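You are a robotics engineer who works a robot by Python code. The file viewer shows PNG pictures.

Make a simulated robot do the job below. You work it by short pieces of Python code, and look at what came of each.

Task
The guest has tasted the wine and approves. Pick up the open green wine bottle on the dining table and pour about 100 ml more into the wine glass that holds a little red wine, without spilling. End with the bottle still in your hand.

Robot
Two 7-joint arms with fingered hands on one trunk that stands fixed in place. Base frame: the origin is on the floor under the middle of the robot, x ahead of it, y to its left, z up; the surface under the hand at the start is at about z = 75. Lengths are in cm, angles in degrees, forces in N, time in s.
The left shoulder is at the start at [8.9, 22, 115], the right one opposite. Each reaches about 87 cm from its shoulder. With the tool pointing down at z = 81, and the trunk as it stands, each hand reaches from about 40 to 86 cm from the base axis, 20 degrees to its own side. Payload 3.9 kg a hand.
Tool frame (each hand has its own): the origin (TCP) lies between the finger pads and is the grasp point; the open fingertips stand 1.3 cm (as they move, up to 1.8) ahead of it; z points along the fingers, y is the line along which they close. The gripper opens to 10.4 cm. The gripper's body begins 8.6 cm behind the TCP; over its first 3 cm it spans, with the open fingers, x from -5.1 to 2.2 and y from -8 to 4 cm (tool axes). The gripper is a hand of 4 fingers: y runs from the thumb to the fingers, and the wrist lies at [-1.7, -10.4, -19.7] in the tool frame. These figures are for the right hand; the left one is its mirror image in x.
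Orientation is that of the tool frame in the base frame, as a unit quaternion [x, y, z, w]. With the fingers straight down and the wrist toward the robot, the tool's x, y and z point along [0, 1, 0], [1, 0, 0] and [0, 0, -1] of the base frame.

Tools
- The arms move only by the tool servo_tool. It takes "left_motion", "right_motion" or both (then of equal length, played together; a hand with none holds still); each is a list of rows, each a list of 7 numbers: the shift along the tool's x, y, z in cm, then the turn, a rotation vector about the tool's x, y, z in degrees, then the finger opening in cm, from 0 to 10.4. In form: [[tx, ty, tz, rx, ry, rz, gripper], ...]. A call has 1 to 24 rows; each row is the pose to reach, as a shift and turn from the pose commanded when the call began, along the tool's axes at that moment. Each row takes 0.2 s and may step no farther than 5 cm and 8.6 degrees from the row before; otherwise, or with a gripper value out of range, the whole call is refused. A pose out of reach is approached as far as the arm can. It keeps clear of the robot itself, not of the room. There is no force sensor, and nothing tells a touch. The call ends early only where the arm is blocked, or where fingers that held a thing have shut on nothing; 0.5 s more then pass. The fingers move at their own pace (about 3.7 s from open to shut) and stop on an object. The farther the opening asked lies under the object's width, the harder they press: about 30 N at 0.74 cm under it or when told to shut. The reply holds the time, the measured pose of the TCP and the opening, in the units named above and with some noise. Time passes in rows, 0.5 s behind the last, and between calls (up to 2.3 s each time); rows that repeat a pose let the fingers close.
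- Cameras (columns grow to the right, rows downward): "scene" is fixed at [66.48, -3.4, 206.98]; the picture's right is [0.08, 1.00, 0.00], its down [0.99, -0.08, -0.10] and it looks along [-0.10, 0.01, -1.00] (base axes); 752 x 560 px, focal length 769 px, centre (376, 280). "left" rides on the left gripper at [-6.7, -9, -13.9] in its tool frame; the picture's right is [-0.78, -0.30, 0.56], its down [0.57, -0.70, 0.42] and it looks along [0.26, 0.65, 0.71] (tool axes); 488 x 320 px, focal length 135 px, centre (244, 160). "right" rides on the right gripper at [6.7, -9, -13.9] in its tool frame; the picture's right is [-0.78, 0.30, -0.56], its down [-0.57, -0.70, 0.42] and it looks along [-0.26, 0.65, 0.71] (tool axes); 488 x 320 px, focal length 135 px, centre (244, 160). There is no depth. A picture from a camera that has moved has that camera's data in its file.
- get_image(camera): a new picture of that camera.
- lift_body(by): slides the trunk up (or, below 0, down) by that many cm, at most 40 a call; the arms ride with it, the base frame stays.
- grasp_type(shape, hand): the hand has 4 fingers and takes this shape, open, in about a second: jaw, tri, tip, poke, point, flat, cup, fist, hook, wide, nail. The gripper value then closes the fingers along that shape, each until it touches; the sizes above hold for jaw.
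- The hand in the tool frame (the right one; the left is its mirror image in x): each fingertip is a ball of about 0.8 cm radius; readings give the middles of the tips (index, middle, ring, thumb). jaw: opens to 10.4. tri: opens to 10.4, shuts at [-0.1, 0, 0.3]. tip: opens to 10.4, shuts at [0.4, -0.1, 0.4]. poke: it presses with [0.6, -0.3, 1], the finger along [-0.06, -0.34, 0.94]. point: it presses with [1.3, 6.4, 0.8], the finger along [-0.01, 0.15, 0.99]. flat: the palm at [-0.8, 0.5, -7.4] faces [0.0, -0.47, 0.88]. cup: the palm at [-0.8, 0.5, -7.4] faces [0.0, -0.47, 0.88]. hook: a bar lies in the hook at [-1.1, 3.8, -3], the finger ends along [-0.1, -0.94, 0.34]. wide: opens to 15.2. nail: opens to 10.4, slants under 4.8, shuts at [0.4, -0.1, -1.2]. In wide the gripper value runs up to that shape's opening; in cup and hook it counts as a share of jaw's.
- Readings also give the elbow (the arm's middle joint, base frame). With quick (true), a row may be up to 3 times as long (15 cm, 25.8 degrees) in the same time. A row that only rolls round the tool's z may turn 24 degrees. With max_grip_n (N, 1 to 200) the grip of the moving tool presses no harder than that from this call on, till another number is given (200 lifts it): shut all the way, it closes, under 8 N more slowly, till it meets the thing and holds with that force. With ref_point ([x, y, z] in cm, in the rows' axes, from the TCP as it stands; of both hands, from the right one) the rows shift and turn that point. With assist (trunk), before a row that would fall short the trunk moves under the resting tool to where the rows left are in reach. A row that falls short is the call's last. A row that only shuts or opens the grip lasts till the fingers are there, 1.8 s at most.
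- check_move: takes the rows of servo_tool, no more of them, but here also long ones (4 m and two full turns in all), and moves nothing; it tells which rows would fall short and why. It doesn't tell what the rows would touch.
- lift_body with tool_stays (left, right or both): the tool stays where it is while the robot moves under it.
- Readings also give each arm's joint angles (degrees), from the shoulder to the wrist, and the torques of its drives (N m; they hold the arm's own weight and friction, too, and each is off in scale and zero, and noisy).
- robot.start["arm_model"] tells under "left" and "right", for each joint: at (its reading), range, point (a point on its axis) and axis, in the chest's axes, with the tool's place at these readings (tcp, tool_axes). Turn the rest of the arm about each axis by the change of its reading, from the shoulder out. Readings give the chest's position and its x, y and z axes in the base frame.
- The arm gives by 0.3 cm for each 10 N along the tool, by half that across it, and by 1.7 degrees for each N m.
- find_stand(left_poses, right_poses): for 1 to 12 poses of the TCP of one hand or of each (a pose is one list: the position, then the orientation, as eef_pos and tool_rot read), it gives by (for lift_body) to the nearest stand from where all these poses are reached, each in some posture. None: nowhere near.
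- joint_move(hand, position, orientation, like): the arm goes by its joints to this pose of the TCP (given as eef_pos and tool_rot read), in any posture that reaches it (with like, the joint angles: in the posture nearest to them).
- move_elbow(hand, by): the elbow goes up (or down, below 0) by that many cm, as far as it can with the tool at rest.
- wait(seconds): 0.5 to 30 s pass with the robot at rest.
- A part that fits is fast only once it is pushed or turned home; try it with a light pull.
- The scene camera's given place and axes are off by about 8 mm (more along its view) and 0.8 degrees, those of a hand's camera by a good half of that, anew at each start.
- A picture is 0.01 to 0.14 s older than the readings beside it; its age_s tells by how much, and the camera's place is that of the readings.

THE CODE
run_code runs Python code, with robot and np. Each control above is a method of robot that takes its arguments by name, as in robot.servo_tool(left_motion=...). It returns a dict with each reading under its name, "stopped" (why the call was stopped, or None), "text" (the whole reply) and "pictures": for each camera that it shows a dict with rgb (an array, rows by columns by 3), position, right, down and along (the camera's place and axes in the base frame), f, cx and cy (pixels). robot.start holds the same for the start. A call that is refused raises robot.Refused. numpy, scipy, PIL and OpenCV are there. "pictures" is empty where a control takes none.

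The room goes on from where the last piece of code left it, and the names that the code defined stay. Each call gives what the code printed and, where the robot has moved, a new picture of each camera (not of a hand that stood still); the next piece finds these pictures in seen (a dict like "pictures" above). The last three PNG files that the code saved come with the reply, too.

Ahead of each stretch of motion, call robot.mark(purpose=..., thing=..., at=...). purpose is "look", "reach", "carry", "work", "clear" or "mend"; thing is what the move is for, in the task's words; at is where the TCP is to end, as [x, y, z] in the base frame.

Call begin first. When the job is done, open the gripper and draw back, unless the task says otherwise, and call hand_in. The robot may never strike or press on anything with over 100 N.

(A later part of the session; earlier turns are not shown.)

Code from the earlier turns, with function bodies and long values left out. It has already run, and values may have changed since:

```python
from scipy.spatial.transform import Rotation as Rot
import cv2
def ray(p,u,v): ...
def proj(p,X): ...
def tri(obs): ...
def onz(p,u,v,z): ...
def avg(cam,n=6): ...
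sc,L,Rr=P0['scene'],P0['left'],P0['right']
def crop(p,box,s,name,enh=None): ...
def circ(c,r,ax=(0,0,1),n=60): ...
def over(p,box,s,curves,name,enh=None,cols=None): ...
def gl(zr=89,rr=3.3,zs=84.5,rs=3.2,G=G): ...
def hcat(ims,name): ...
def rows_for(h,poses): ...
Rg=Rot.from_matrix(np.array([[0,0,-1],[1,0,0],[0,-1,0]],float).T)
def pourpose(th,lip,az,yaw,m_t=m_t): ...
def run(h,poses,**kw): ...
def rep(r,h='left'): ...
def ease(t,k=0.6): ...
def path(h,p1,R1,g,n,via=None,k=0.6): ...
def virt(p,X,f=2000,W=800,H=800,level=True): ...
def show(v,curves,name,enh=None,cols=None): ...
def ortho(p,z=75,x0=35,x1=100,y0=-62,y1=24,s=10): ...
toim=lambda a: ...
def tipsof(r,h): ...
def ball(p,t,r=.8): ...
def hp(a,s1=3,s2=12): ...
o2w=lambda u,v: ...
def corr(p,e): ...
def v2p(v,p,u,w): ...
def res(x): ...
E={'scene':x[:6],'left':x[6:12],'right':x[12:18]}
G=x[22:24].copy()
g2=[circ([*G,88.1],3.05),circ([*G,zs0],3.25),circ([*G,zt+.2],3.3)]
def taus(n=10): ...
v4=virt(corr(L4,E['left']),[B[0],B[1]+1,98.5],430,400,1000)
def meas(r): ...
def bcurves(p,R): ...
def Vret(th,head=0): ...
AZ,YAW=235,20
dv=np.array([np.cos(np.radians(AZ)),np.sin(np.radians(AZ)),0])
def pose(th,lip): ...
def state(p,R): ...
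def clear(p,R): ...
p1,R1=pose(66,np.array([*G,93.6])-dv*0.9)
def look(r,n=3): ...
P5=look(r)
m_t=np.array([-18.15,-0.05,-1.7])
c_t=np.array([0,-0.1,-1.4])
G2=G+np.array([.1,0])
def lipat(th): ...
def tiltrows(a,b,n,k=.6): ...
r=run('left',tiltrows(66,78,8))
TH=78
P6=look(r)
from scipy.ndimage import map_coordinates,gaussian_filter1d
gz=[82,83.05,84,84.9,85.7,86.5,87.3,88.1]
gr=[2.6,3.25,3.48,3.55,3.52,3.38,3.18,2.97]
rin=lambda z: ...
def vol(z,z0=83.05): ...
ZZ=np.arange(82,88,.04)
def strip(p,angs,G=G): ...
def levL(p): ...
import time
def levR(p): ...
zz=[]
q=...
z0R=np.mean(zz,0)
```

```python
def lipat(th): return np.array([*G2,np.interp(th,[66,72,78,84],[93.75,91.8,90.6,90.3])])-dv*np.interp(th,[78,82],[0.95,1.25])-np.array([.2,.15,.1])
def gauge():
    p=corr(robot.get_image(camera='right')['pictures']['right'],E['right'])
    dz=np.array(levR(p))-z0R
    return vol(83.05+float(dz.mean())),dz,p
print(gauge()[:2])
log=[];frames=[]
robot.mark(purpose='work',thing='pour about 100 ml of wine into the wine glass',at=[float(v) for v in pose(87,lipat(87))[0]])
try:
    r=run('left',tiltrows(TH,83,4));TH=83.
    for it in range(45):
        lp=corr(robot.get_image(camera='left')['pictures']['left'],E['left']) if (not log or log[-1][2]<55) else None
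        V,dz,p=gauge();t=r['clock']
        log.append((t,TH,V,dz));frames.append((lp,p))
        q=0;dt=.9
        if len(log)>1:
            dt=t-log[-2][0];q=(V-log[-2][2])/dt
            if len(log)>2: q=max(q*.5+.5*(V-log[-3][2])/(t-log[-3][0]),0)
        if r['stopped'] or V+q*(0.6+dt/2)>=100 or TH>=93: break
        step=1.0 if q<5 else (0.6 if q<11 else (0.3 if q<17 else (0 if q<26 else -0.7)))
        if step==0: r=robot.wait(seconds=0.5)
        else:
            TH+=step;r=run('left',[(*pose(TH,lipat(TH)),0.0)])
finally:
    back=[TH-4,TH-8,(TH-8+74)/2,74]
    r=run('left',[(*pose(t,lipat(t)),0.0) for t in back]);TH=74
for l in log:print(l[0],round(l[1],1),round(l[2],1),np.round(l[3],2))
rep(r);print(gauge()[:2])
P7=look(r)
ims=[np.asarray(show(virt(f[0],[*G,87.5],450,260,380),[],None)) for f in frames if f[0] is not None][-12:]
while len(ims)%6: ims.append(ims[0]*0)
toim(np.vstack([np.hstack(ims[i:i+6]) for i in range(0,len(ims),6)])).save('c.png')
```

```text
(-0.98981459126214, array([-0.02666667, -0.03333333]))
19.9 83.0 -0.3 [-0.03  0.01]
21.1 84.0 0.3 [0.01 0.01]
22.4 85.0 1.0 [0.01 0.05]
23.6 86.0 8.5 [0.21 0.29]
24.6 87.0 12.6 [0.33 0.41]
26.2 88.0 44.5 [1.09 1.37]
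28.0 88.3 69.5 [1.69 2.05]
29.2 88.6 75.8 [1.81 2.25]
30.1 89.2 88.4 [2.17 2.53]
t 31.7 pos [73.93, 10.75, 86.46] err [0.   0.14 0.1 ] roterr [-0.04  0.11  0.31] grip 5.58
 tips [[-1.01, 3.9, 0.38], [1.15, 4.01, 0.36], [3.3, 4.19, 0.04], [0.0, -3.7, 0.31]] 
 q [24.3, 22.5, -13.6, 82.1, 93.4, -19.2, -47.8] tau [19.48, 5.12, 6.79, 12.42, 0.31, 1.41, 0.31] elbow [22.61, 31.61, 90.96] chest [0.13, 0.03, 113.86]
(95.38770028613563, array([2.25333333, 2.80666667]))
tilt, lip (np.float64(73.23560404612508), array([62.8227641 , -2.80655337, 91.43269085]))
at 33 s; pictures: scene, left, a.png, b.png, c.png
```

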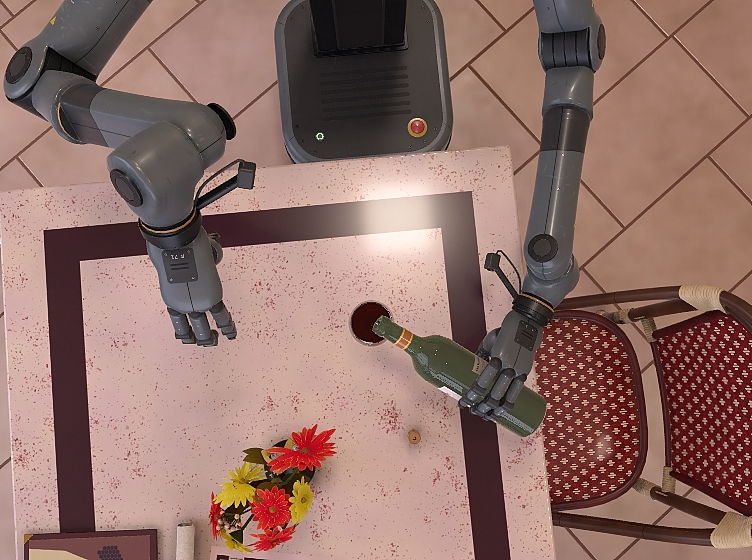

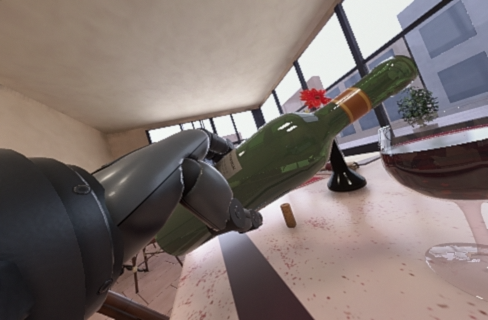

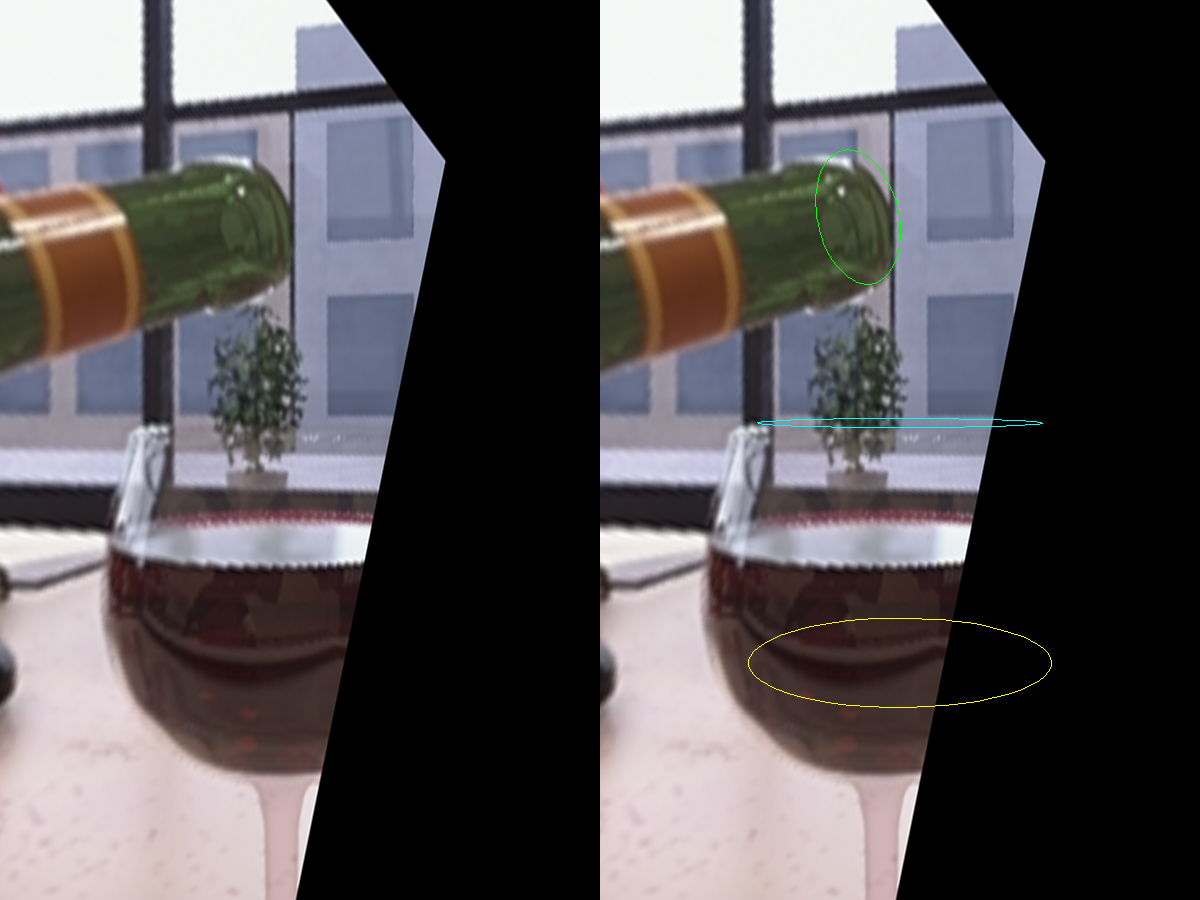

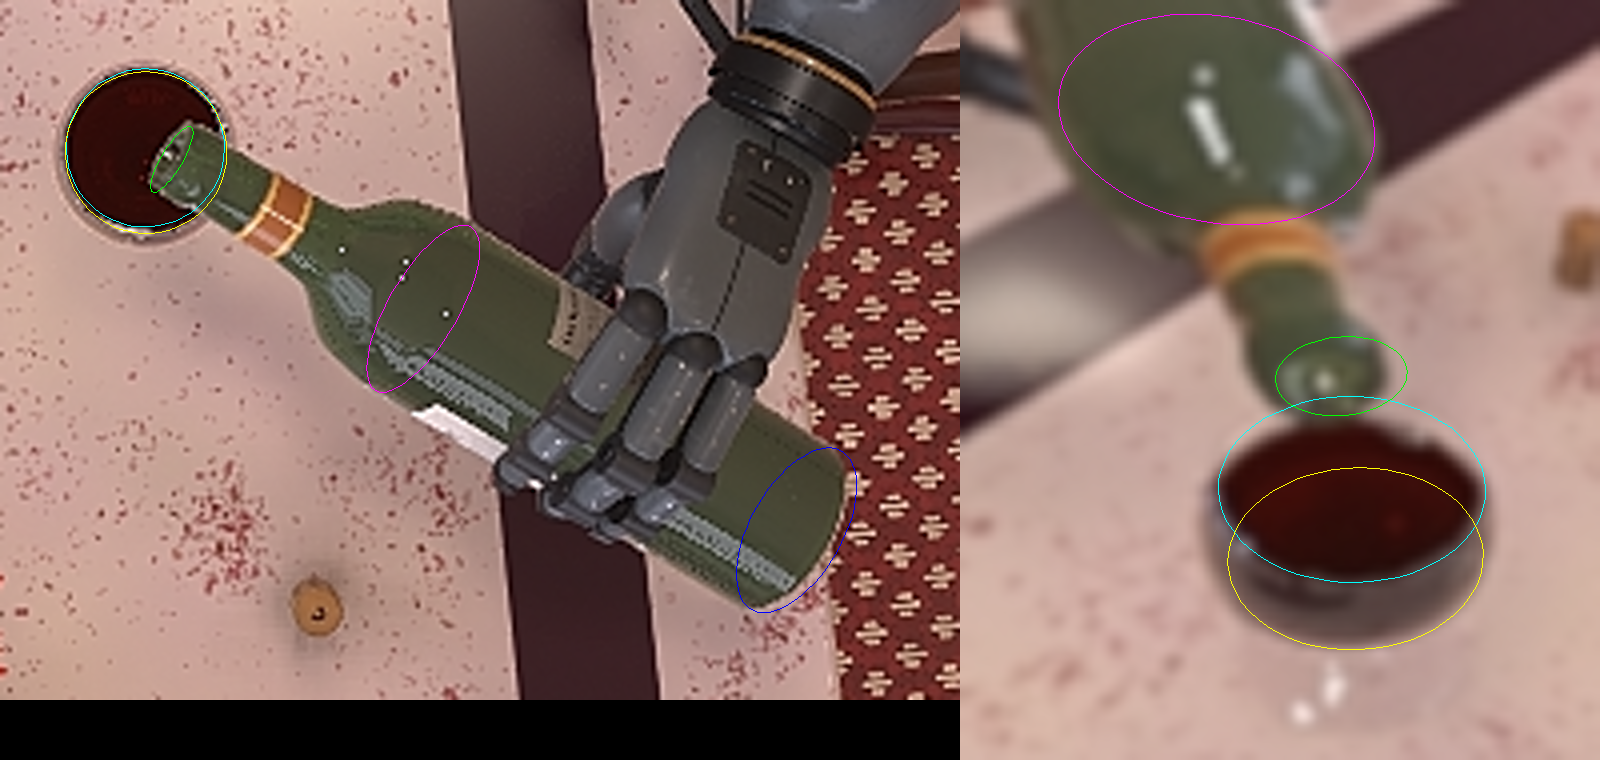

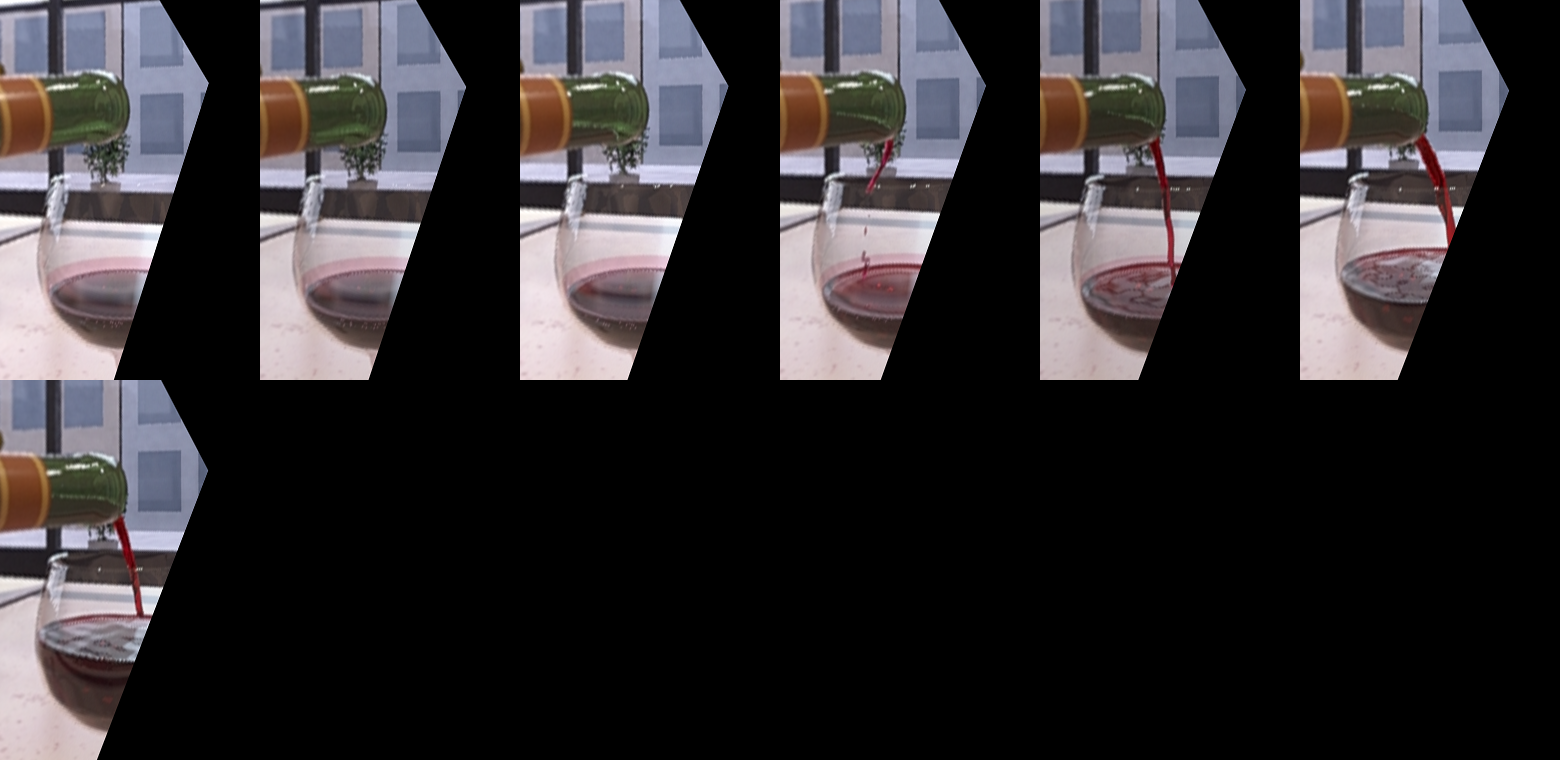

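```python
pe=[74,7,92];Re=Rot.from_euler('z',YAW,degrees=True)*Rg
PP=path('left',pe,Re,0.0,16,via=[74,7,93],k=.8)
cl=[clear(p,R) for p,R,g in PP];mn={k:min(c[k] for c in cl) for k in cl[0]};print(mn)
assert mn['glass']>1.5 and mn['table']>3 and mn['cork']>2.5
robot.mark(purpose='carry',thing='open green wine bottle, upright and clear of the glass',at=pe)
r=run('left',PP);rep(r)
scE=avg('scene',4);RE=avg('right',4);LE=avg('left',4)
hcat([crop(sc,(320,270,450,380),6,None),crop(scE,(320,270,450,380),6,None)],'a.png')
hcat([crop(Rr,(85,120,185,210),8,None),crop(RE,(85,120,185,210),8,None)],'b.png')
p,R=meas(r)
vE=virt(corr(LE,E['left']),p+R.apply([-5.5,-.1,-1.4]),430,400,1000)
hcat([toim((v4['rgb']-10)*3),toim((vE['rgb']-10)*3),show(virt(corr(LE,E['left']),[*G,80],1000,700,1000),[],None)],'c.png')
```

```text
{'glass': np.float64(2.6), 'table': np.float64(5.4), 'cork': np.float64(5.0), 'hand_glass': np.float64(9.1), 'hand_z': np.float64(83.0)}
t 36.3 pos [74.08, 7.12, 91.92] err [ 0.08  0.12 -0.08] roterr [0.11 0.02 0.39] grip 5.58
 tips [[-1.01, 3.9, 0.38], [1.15, 4.01, 0.36], [3.28, 4.2, 0.06], [0.19, -3.7, 0.13]] 
 q [24.4, 11.3, -8.6, 83.4, 67.5, -23.0, 40.3] tau [19.0, 1.77, 4.11, 13.02, 0.26, 2.03, 0.25] elbow [22.38, 26.4, 89.23] chest [0.13, 0.03, 113.9]
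at 36 s; pictures: scene, left, a.png, b.png, c.png
```

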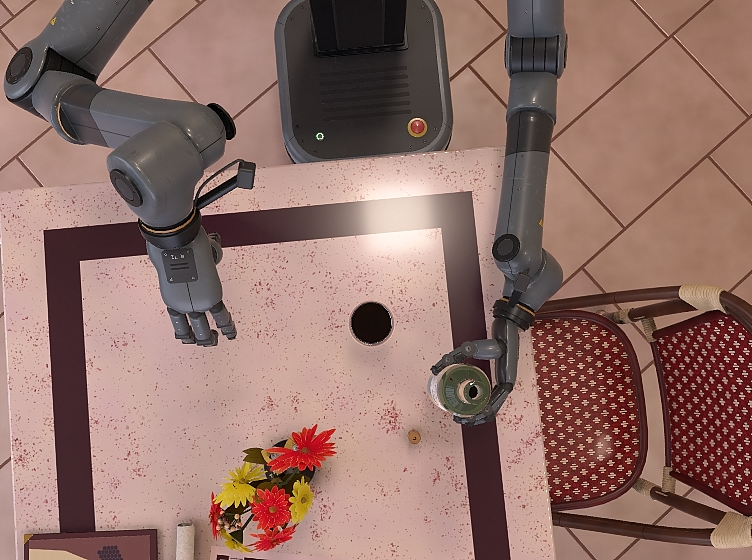

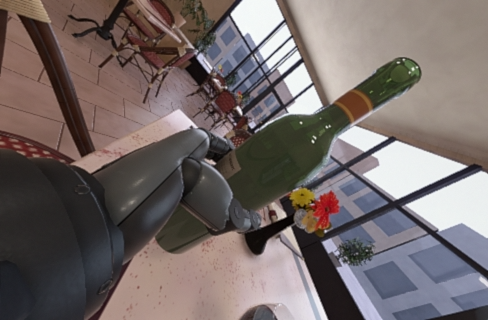

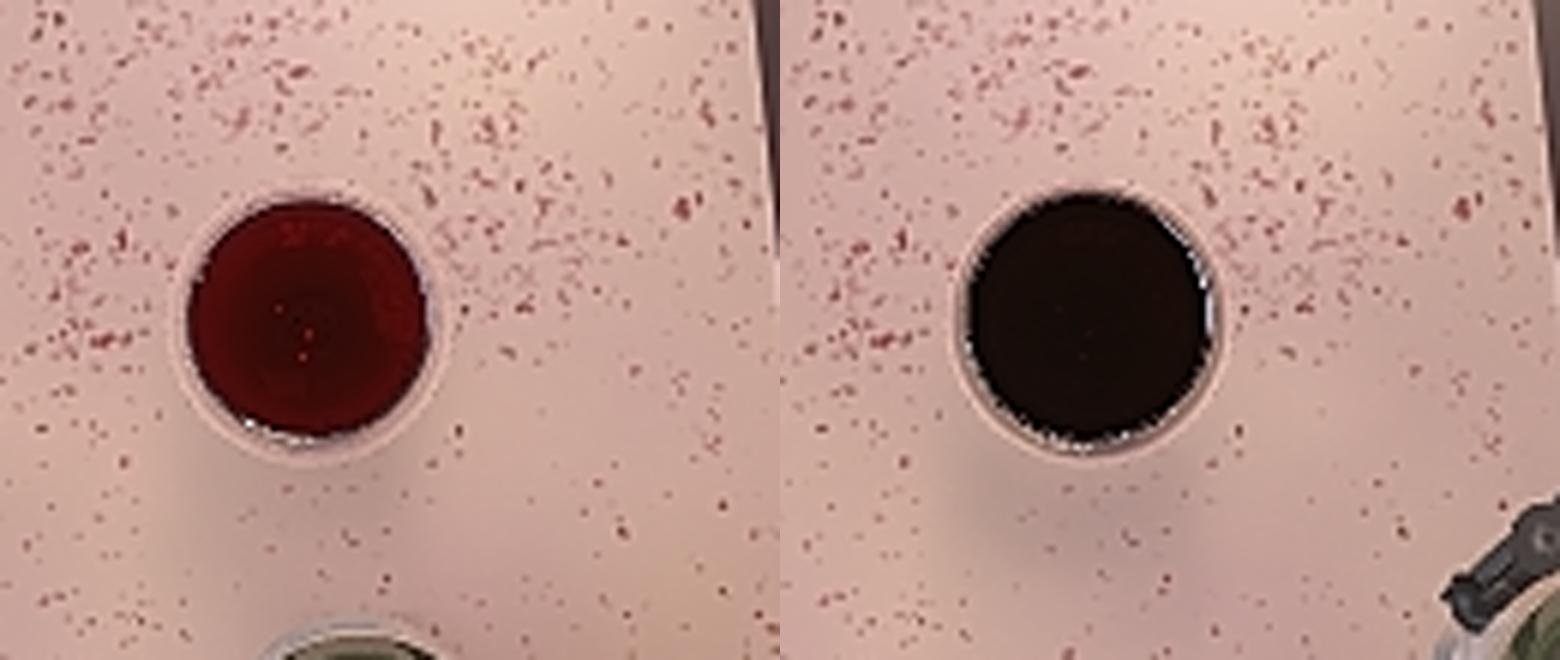

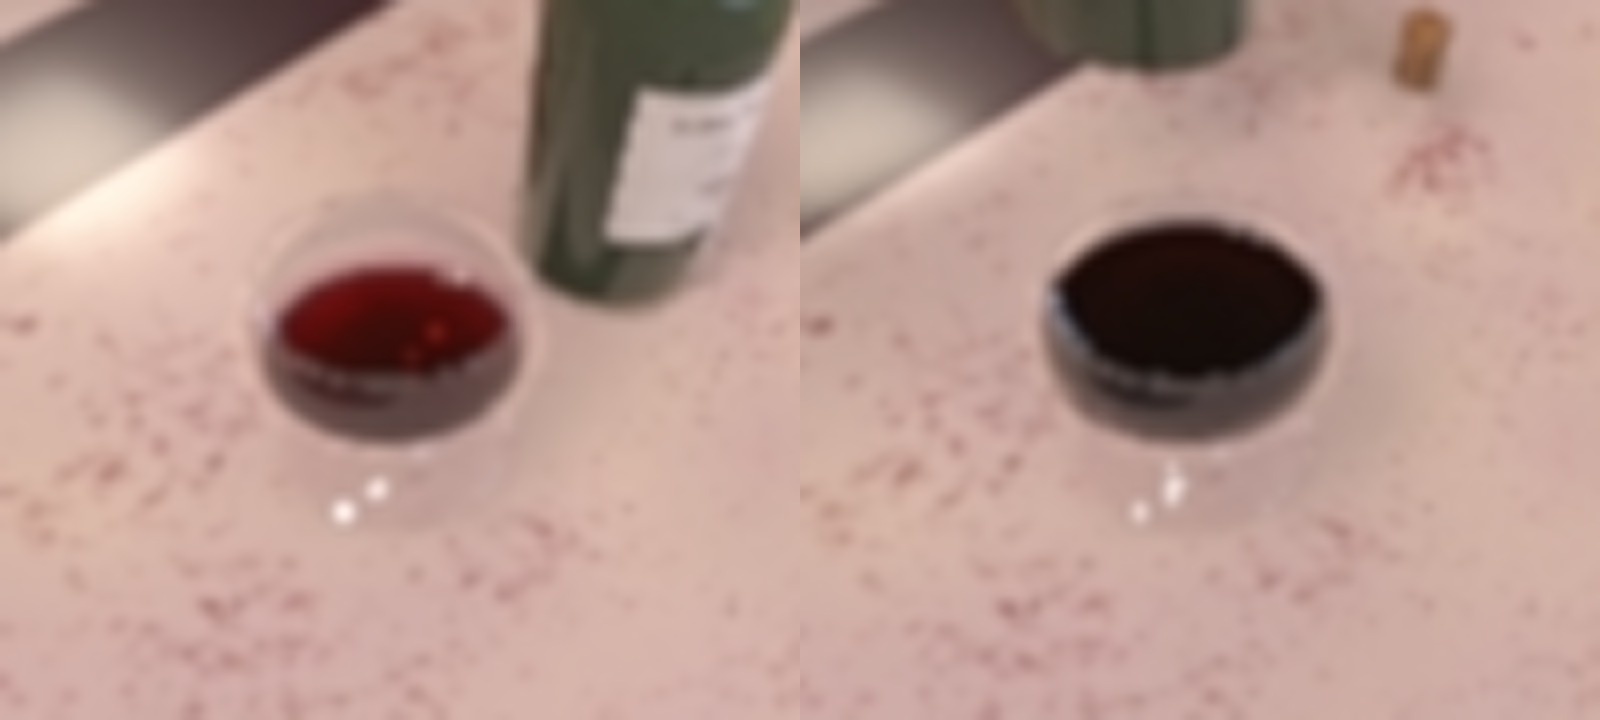

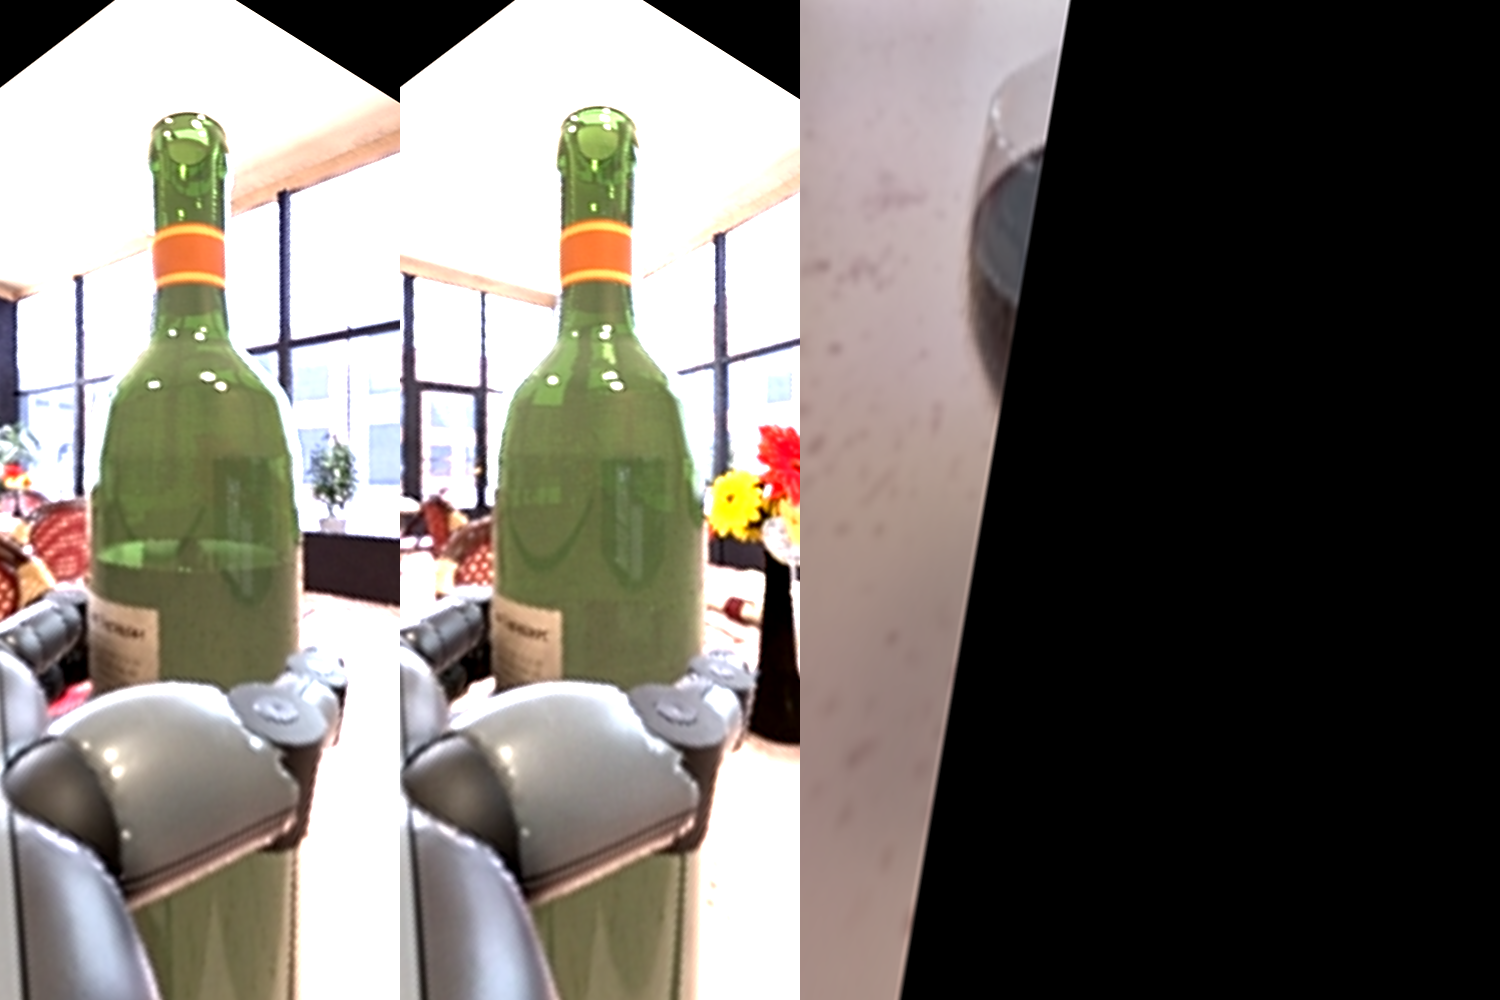

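Request:
hand_in()

```text
Handed in.
```

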